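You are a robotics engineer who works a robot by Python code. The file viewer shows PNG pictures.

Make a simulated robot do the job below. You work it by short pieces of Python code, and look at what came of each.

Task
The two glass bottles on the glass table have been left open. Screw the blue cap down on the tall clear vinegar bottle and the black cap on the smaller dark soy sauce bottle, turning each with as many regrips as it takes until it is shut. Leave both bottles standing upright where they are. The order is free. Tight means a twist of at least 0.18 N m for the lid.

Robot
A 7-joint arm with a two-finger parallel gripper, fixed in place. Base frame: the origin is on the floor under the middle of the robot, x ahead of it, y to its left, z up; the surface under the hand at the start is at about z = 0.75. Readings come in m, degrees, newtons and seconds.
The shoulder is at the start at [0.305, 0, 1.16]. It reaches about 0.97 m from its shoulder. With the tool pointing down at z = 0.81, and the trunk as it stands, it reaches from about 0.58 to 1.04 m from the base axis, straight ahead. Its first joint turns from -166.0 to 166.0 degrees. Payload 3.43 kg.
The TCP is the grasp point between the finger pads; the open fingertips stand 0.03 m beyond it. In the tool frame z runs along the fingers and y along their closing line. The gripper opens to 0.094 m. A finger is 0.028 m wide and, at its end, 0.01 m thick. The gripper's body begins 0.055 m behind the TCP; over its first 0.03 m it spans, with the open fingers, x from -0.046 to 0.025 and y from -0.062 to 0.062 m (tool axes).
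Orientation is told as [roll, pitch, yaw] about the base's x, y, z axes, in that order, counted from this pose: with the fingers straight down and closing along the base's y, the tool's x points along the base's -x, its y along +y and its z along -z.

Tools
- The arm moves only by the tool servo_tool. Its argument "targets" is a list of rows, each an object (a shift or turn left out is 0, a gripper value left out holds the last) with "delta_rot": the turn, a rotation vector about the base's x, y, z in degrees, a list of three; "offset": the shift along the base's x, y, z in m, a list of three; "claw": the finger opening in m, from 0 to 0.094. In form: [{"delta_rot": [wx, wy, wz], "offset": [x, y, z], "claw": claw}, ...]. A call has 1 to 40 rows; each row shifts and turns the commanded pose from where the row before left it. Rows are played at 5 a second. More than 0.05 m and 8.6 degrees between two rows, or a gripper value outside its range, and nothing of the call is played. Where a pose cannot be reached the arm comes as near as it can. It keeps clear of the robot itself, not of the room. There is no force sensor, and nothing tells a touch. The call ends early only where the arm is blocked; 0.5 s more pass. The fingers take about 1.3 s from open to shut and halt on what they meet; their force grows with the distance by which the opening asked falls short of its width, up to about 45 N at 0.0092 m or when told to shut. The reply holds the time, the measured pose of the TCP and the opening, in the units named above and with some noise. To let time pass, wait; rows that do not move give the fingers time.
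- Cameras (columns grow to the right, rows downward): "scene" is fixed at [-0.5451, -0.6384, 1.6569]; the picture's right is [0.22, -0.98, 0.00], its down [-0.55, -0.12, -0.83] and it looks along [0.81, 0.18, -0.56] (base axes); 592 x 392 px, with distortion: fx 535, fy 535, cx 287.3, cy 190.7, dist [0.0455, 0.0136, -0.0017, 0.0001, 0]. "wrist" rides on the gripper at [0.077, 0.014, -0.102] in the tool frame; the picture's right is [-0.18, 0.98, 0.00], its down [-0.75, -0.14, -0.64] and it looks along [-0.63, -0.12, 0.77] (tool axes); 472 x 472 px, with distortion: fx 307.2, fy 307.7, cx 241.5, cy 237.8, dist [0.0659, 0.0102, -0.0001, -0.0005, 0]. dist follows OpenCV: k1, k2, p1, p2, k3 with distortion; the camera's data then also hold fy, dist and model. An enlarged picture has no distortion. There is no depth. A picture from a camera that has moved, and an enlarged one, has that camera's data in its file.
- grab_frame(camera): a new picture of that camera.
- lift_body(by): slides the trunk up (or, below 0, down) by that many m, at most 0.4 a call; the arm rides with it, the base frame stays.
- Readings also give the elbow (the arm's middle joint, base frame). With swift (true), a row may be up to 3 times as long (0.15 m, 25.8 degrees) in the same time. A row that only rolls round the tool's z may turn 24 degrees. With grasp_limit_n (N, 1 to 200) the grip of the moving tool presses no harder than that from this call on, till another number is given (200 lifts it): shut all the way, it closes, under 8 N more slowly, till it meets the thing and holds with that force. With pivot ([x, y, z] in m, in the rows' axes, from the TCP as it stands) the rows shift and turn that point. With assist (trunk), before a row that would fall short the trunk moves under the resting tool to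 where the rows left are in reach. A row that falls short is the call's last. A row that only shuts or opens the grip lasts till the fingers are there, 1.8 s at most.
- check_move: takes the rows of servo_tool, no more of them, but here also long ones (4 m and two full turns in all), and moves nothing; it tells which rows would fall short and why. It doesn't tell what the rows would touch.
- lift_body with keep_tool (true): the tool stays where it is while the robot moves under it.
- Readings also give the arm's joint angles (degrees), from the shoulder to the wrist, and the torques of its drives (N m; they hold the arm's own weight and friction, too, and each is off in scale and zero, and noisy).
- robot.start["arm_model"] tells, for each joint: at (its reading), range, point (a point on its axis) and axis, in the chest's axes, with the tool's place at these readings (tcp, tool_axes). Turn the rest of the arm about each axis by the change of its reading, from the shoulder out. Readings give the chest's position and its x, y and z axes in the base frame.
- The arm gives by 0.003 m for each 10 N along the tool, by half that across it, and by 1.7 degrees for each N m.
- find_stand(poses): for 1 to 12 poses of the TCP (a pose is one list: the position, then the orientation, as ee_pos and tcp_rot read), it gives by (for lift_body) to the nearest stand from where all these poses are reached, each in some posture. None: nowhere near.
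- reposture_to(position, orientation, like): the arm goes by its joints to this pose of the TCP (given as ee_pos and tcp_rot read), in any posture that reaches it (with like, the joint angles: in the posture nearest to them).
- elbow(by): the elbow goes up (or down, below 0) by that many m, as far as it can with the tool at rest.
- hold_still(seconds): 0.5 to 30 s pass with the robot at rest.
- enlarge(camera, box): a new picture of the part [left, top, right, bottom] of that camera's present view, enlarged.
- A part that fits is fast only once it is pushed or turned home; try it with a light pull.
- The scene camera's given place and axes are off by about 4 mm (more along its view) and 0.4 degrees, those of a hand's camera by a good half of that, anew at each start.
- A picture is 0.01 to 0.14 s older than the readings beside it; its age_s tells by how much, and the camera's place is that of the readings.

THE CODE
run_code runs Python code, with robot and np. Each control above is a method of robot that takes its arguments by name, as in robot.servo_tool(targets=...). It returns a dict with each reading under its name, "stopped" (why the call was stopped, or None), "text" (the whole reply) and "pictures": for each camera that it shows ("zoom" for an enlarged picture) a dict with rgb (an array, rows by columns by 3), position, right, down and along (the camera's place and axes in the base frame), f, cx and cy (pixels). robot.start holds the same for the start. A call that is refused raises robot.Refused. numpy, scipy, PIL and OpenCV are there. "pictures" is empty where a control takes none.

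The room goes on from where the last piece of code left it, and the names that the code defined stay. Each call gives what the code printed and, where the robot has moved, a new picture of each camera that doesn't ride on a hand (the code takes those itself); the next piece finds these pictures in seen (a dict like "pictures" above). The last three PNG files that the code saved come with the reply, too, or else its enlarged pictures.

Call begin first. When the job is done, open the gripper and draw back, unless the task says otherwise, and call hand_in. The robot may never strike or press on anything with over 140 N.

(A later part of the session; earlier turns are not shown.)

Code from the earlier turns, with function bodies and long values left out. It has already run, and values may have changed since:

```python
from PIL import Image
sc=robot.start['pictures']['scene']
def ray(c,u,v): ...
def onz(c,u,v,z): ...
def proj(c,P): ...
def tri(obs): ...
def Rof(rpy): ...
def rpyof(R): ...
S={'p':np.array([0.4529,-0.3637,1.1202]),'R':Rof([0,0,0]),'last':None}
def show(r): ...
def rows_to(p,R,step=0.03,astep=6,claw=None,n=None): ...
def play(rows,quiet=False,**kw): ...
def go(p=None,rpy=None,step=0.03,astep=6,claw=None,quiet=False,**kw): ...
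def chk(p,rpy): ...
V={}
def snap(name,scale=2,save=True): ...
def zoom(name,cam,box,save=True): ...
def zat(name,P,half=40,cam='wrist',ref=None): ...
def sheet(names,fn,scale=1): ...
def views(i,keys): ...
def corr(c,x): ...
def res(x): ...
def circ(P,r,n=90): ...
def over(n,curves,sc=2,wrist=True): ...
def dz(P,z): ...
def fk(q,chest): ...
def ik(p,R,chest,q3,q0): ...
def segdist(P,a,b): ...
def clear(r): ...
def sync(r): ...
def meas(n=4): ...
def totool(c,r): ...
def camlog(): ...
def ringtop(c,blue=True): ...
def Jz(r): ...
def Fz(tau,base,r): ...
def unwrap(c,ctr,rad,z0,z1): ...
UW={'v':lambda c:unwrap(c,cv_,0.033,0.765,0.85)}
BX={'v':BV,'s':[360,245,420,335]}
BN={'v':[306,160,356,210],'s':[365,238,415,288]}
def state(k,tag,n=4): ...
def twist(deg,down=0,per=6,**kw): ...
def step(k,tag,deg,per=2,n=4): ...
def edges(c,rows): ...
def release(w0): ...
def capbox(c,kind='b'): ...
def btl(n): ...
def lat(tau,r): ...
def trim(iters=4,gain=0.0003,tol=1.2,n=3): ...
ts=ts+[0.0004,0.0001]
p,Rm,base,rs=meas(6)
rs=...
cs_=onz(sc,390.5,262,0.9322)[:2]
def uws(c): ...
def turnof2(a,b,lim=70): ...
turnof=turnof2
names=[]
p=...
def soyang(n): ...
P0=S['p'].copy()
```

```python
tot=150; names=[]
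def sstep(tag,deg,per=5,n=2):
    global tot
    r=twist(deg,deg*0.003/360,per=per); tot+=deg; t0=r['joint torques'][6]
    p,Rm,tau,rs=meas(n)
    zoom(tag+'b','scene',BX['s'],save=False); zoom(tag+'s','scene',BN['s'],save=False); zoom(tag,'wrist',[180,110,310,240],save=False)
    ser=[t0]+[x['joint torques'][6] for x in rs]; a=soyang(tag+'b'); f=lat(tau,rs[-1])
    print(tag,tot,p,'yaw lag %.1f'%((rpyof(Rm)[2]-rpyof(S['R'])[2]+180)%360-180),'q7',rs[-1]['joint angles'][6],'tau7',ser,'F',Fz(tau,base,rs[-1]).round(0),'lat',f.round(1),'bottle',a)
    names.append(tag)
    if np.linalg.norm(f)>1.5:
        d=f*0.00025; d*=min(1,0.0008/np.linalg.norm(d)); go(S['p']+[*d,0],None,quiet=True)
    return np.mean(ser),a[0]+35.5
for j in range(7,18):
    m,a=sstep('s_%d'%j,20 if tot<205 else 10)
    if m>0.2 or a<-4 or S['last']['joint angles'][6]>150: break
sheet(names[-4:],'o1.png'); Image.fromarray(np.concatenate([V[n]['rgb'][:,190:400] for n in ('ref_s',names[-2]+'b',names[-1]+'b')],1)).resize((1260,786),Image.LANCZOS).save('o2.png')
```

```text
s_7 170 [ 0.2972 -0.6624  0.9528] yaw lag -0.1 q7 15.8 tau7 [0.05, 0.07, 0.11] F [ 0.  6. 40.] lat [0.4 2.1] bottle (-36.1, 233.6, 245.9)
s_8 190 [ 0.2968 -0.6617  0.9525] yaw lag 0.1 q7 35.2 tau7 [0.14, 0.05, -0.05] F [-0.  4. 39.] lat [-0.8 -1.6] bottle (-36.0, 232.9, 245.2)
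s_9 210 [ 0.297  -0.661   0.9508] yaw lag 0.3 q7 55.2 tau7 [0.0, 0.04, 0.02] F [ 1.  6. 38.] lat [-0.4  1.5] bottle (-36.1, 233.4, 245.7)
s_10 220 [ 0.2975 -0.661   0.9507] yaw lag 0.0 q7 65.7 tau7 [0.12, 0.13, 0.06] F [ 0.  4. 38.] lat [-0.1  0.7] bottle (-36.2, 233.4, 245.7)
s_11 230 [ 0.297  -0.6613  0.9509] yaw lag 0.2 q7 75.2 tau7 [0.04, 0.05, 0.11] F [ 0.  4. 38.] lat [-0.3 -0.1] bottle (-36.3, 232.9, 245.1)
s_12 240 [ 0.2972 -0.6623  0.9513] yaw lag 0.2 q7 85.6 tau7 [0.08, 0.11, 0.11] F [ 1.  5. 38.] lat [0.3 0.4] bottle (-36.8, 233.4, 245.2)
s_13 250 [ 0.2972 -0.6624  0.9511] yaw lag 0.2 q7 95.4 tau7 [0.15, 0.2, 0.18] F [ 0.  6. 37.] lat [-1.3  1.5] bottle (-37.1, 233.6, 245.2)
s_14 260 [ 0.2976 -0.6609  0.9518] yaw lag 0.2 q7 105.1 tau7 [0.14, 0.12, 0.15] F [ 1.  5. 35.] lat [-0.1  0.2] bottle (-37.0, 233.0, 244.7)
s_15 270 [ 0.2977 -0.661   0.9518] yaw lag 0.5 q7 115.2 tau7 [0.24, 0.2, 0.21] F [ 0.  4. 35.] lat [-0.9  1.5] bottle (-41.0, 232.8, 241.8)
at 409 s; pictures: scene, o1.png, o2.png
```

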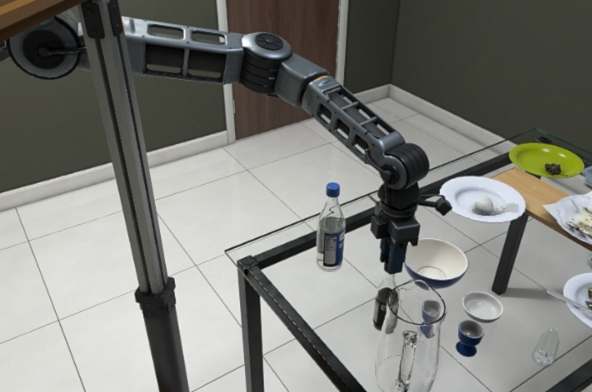

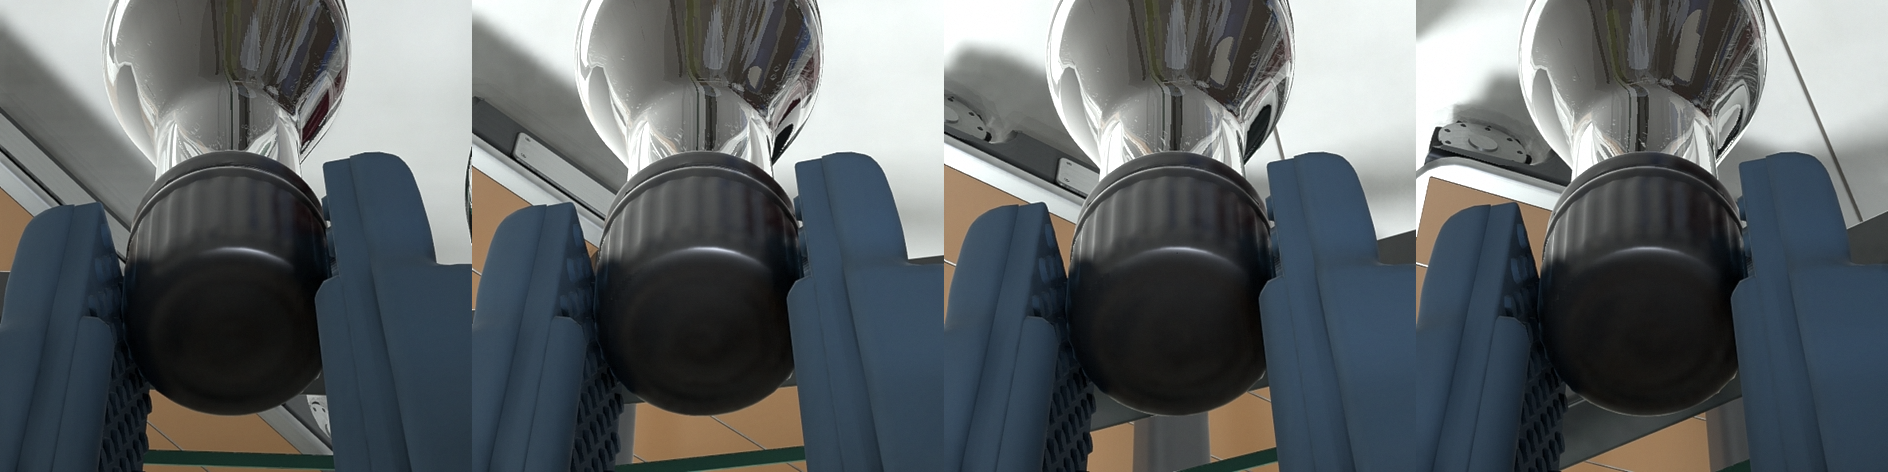

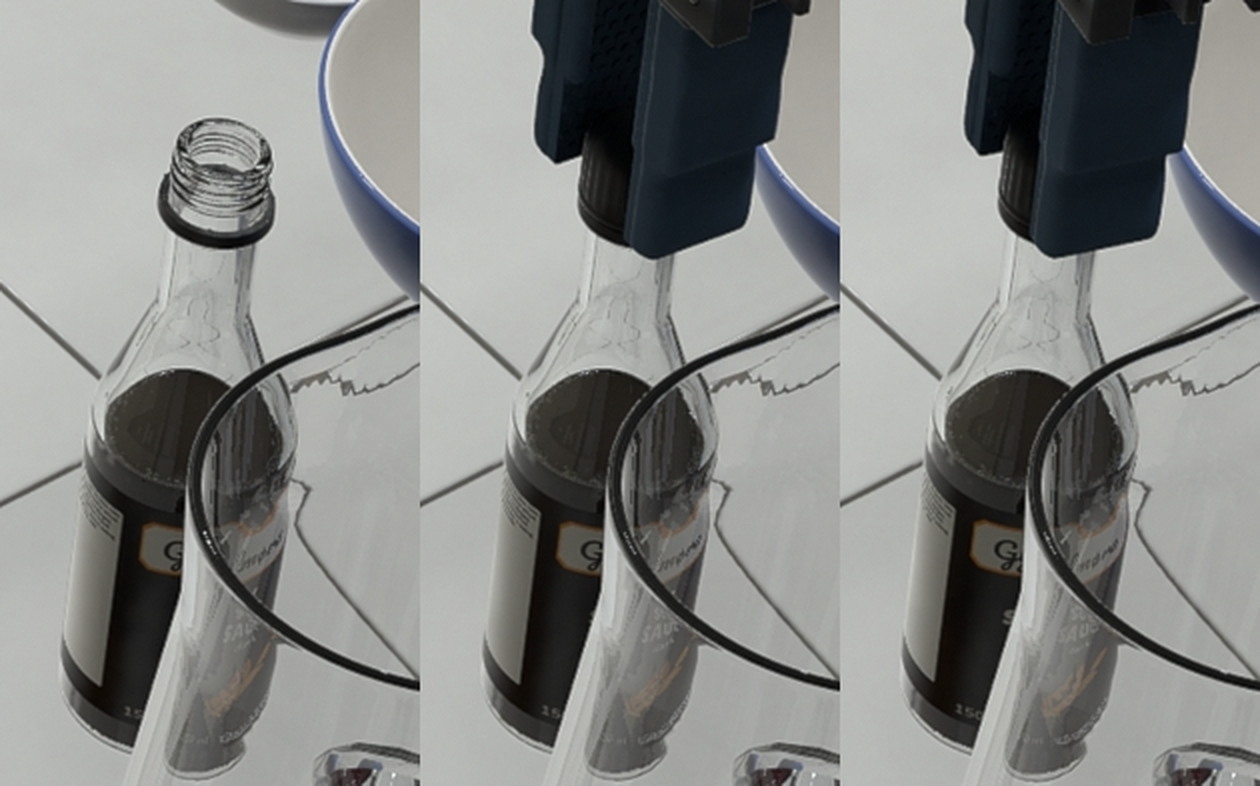

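```python
go(S['p']+[0,0.0004,-0.006],None,step=0.0015,quiet=True); trim(3,tol=1.0)
zoom('s_16','wrist',[180,110,310,240],save=False)
go(S['p']+[0,0.0004,-0.005],None,step=0.0015,quiet=True); trim(4,tol=1.0)
state('s','s_17',3); print(soyang('s_17b'),S['p']-P0)
sheet(['s_15','s_16','s_17'],'o1.png',1.2)
```

```text
trim [ 0.2992 -0.6585  0.9305] [ 0.2974 -0.6606  0.9517] [  0.5   0.4 118.2] f [-0.1  0.9] F [ 0.  5. 48.]
  trim [ 0.2992 -0.6581  0.9255] [ 0.2959 -0.6602  0.9527] [  0.5   0.5 118.2] f [0.9 0.6] F [ 1.  4. 59.]
  trim [ 0.2994 -0.6579  0.9255] [ 0.2959 -0.6602  0.9527] [  0.5   0.5 118.2] f [1.1 0.4] F [ 1.  4. 59.]
  trim [ 0.2998 -0.6578  0.9255] [ 0.2959 -0.6602  0.9527] [  0.5   0.6 118.2] f [1.2 0.3] F [ 2.  6. 60.]
  trim [ 0.3001 -0.6577  0.9255] [ 0.2966 -0.6602  0.9516] [  0.6   0.5 118.2] f [-0.3 -0.5] F [ 0.  3. 59.]
s_17 cmdz 0.9255 [ 0.2966 -0.6602  0.9516] [  0.6   0.6 118.2] q7 115.0 tau [-0.2  -6.33 11.12  0.27 -0.13 -0.22  0.02] F [-0.  4. 60.] op 0.0264 bottle (-4.0, 0.97)
(-41.1, 232.7, 241.7) [-0.0003  0.0043 -0.026 ]
at 421 s; pictures: scene, o1.png
```

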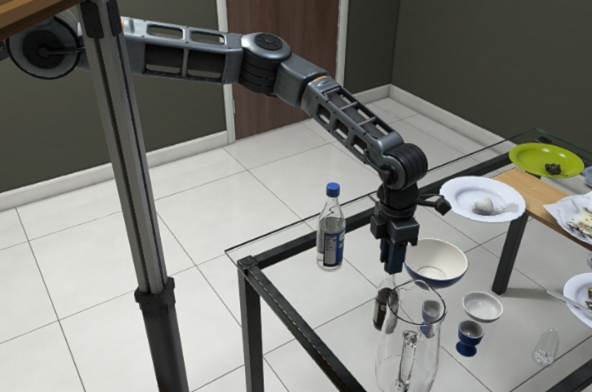

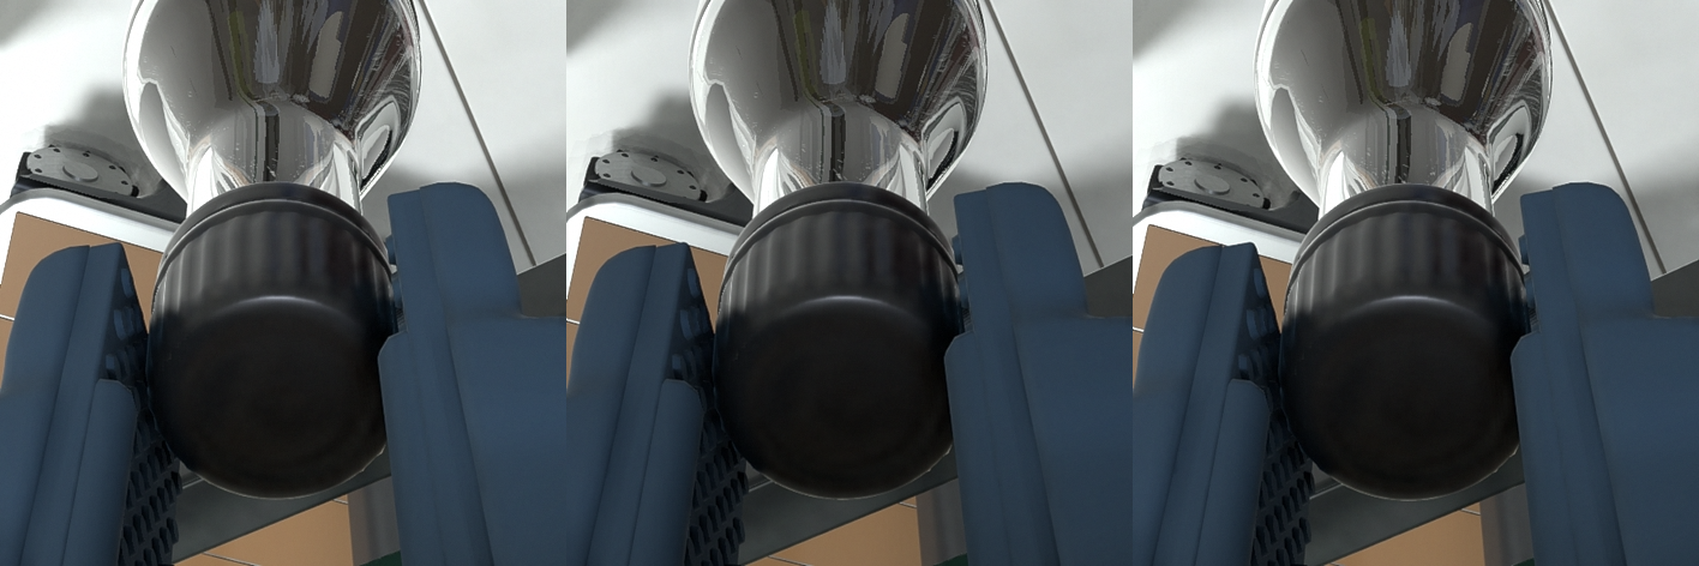

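```python
prev=-5.6
for j in range(18,24):
    m,a=sstep('s_%d'%j,5,per=2.5)
    if a<-17 or (a<prev-4 and m>0.3) or S['last']['joint angles'][6]>155: break
    prev=a
sheet(names[-4:],'o1.png'); Image.fromarray(np.concatenate([V[n]['rgb'][:,190:400] for n in ('ref_s',names[-2]+'b',names[-1]+'b')],1)).resize((1260,786),Image.LANCZOS).save('o2.png')
```

```text
s_18 275 [ 0.2968 -0.6604  0.9516] yaw lag 0.2 q7 120.1 tau7 [0.34, 0.24, 0.25] F [ 0.  4. 57.] lat [-1.6 -0.2] bottle (-42.1, 232.8, 241.1)
s_19 280 [ 0.2969 -0.6604  0.9513] yaw lag 0.6 q7 125.1 tau7 [0.35, 0.27, 0.27] F [ 0.  4. 57.] lat [-0.8 -0.3] bottle (-43.7, 232.8, 240.1)
s_20 285 [ 0.2969 -0.6609  0.9511] yaw lag 0.6 q7 129.5 tau7 [0.4, 0.19, 0.3] F [-0.  4. 57.] lat [-1.3 -0.5] bottle (-48.5, 232.7, 237.1)
s_21 290 [ 0.297  -0.6609  0.9509] yaw lag 0.9 q7 134.4 tau7 [0.35, 0.33, 0.24] F [ 0.  5. 57.] lat [-1.1  0.1] bottle (-53.4, 232.5, 234.3)
at 428 s; pictures: scene, o1.png, o2.png
```

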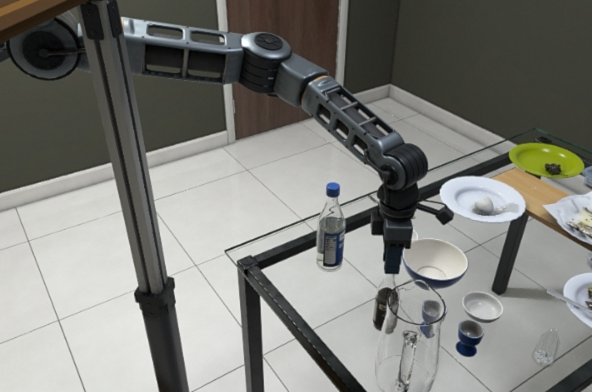

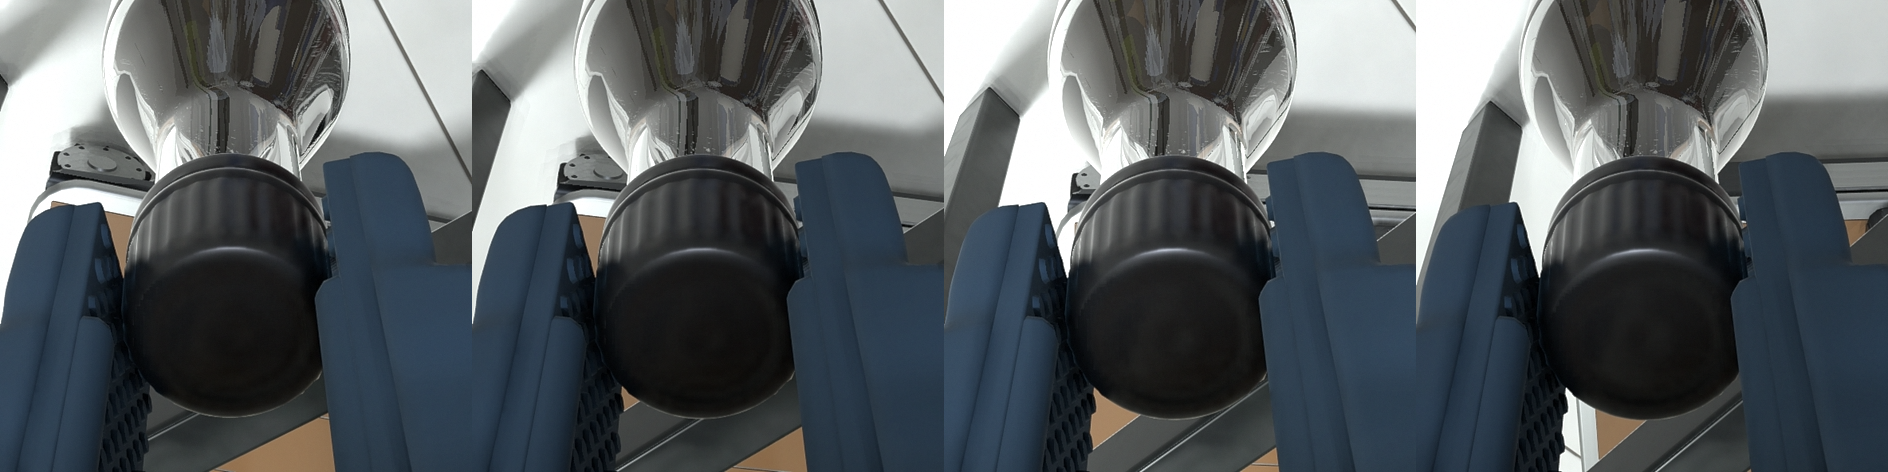

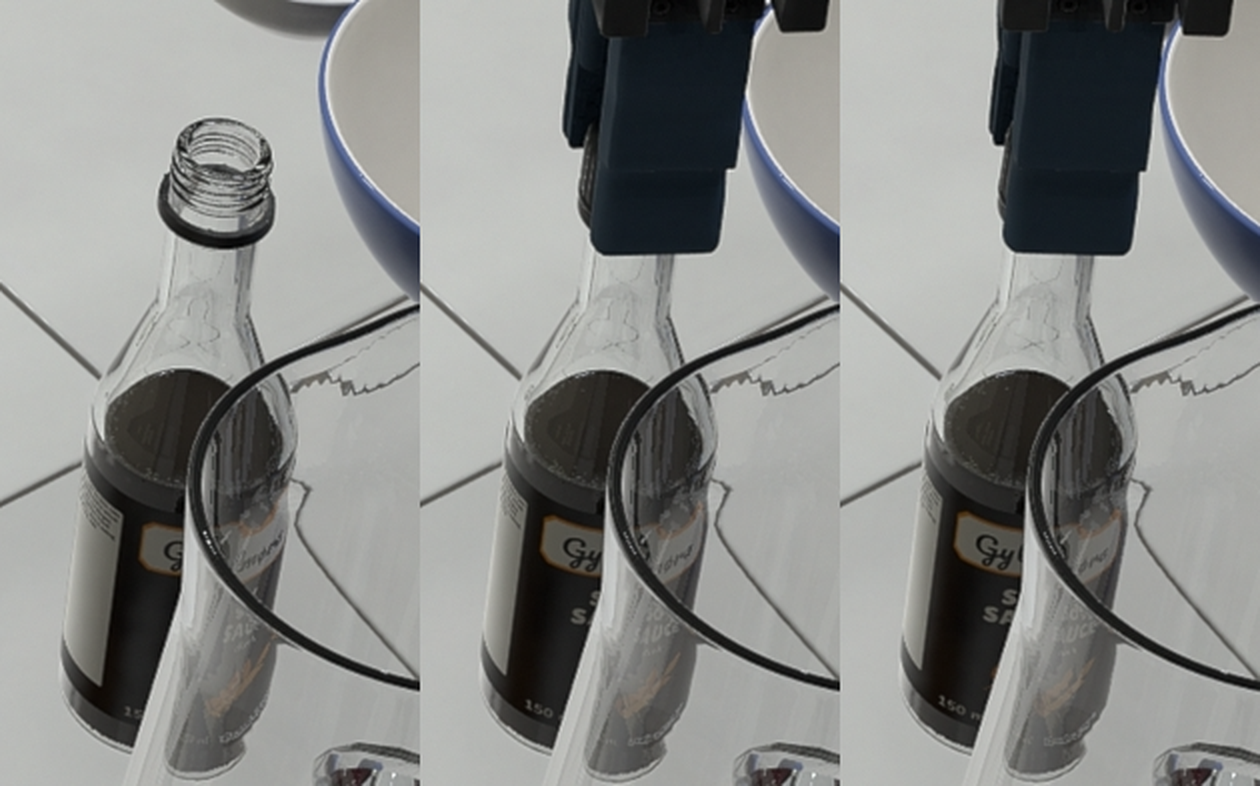

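```python
twist(-0.4,0)
zc=0.9535
Pn=S['p'].copy(); Pe=np.array([P0[0]-0.0002,P0[1]-0.0002,zc])
for fr in (0.35,0.7,0.9):
    go(Pn+(Pe-Pn)*fr,None,step=0.002,quiet=True); p,Rm,tau,rs=meas(2); print(S['p'],p,rpyof(Rm).round(1),Fz(tau,base,rs[-1]).round(0),lat(tau,rs[-1]).round(1))
trim(3,tol=0.8)
go([*S['p'][:2],zc-0.001],None,quiet=True); state('s','s_30',2)
release(0.0264); state('s','s_31',3); print(soyang('s_31b'))
sheet(['s_30','s_31'],'o1.png',1.5)
```

```text
[ 0.2999 -0.6593  0.9352] [ 0.2969 -0.6611  0.951 ] [ 0.3  0.6 98.4] [-0.  5. 37.] [-0.6 -0.3]
[ 0.3    -0.6608  0.9451] [ 0.2973 -0.6615  0.9514] [ 0.2  0.3 98.3] [-0.  4. 18.] [-1.5 -0.6]
[ 0.3001 -0.6617  0.9507] [ 0.2973 -0.6617  0.9514] [ 0.2  0.3 98.3] [0. 5. 7.] [-1. -2.]
  trim [ 0.3001 -0.6617  0.9507] [ 0.2972 -0.6617  0.9514] [ 0.2  0.3 98.3] f [-1.  -1.4] F [0. 5. 7.]
  trim [ 0.2998 -0.6621  0.9507] [ 0.2972 -0.6617  0.9514] [ 0.2  0.3 98.3] f [-0.8 -1.1] F [0. 5. 7.]
  trim [ 0.2996 -0.6624  0.9507] [ 0.2972 -0.6625  0.951 ] [ 0.1  0.1 98.3] f [ 0.1 -0.2] F [1. 6. 8.]
s_30 cmdz 0.9525 [ 0.2972 -0.662   0.951 ] [ 0.1  0.2 98.3] q7 134.9 tau [ 0.42 25.2  -6.24  0.88 -0.2  -0.29  0.02] F [0. 4. 5.] op 0.0264 bottle (-6.5, 0.92)
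s_31 cmdz 0.9525 [ 0.297  -0.6618  0.9508] [-0.2 -0.2 98.3] q7 135.2 tau [ 0.01 25.98 -7.57  0.62 -0.11 -0.2   0.04] F [0. 5. 3.] op 0.0424 bottle (-7.0, 0.92)
(-53.7, 232.4, 234.0)
at 446 s; pictures: scene, o1.png
```

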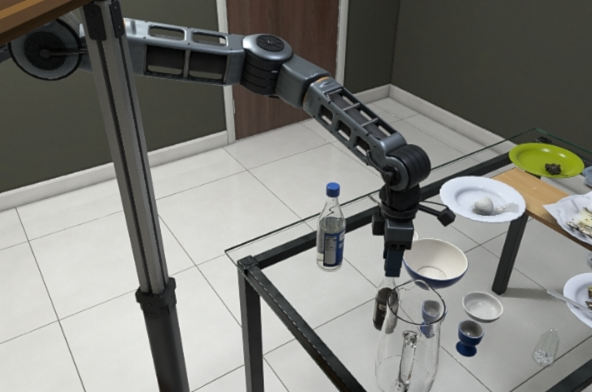

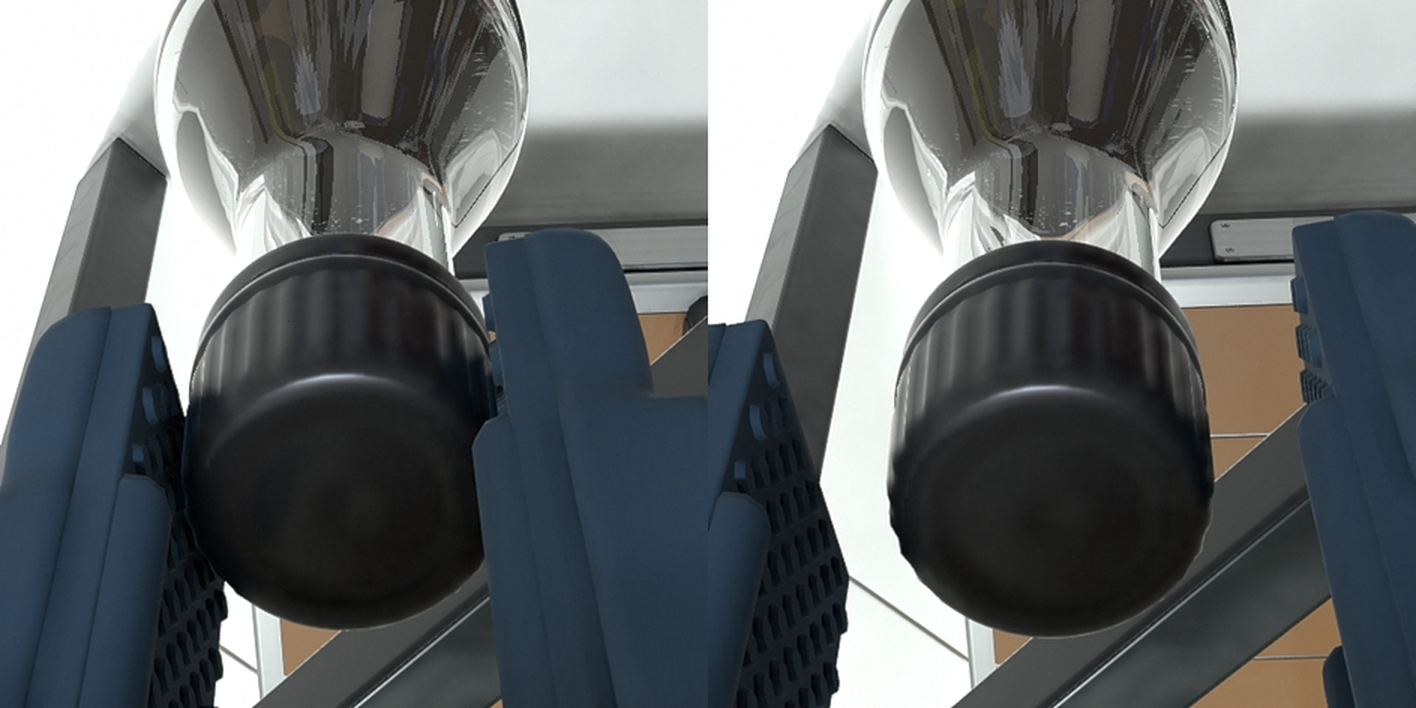

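```python
go(S['p']+[0,0,0.05],None,step=0.012,quiet=True)
go([*S['p'][:2],1.10],None,step=0.03,quiet=True)
twist(-90,per=10)
go([0.40,-0.45,1.15],None,step=0.03,claw=0.094)
robot.hold_still(seconds=2)
zoom('fs','scene',[371,243,411,283],save=False); zoom('fvn','scene',[312,168,352,208],save=False)
Image.fromarray(np.concatenate([V['fvn']['rgb'][:,130:470],V['fs']['rgb'][:,130:470]],1)).resize((1360,786),Image.LANCZOS).save('o1.png')
e=robot.grab_frame(camera='scene')['pictures']['scene']['rgb']
Image.fromarray(np.concatenate([sc['rgb'][120:,220:],e[120:,220:]],1)).resize((372*4,272*2),Image.LANCZOS).save('o2.png')
zoom('fin','scene',[280,165,480,385])
```

```text
t 453.0 pos [0.3982, -0.448, 1.1488] rot [0.2, 0.0, -171.5] open 0.0936 stop None
  q [24.3, 102.4, 95.9, 118.7, -98.0, -78.9, 29.8] tau [0.07, 18.47, -8.32, -1.41, -0.09, -0.34, 0.07] elbow [0.6489, -0.198, 1.4196]
at 455 s; pictures: scene, o1.png, o2.png, fin.png
```

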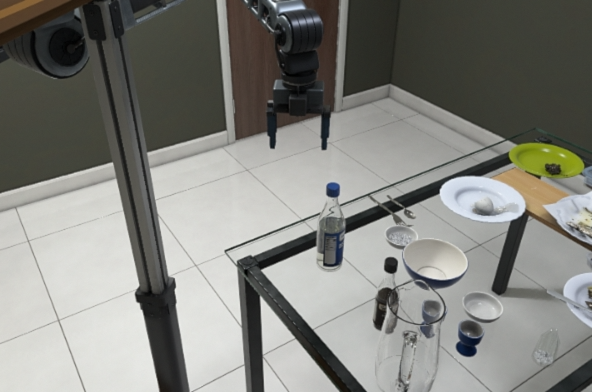

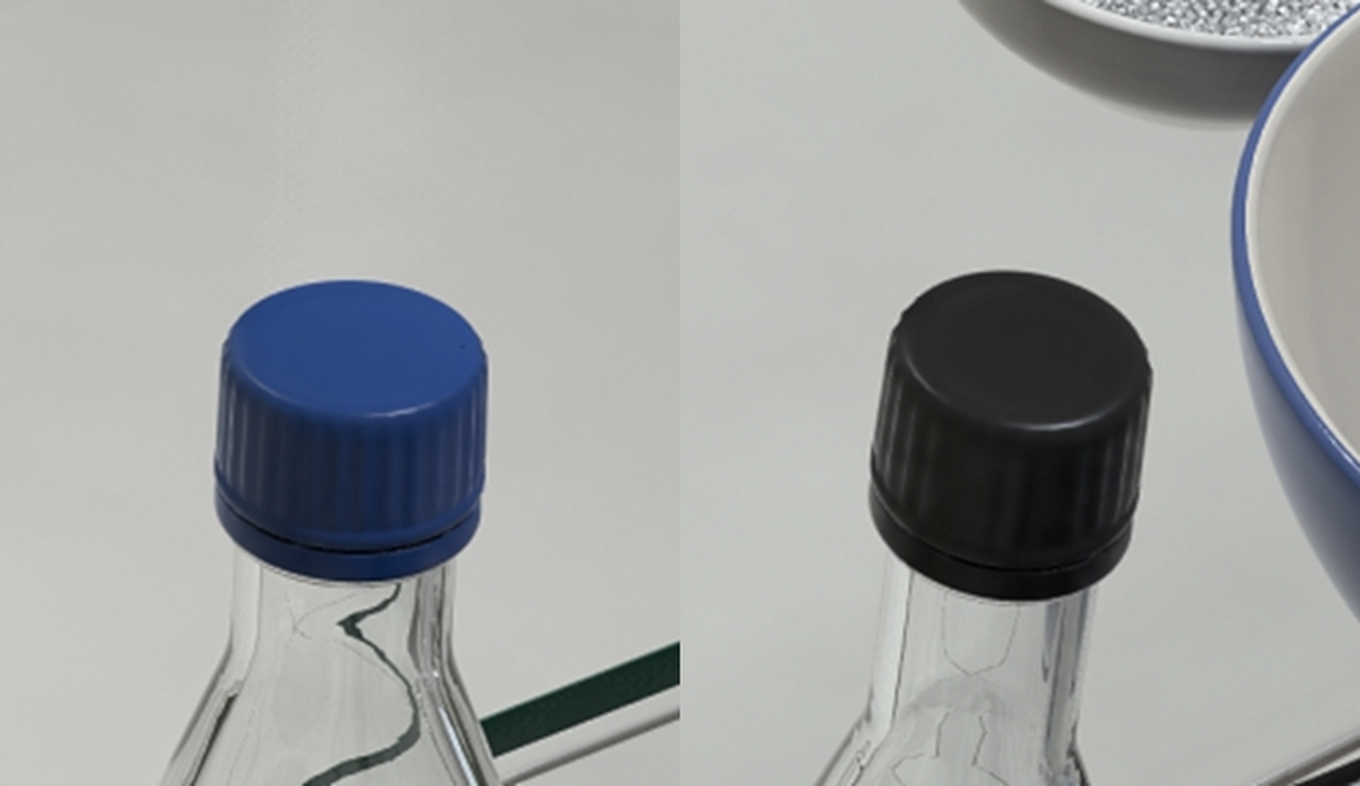

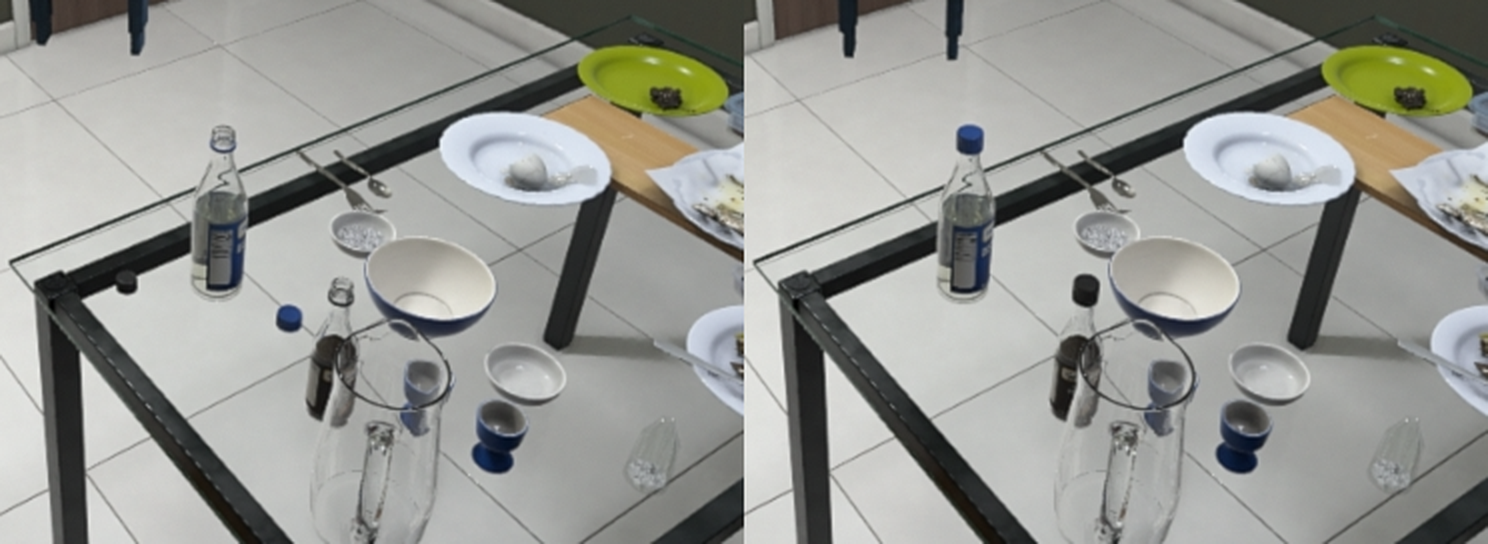

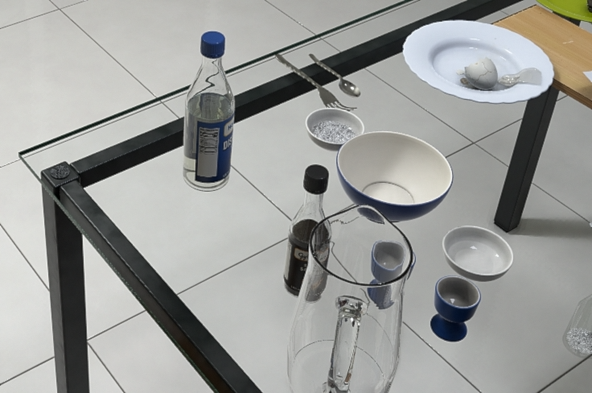

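Request:
hand_in()

```text
Handed in.
```

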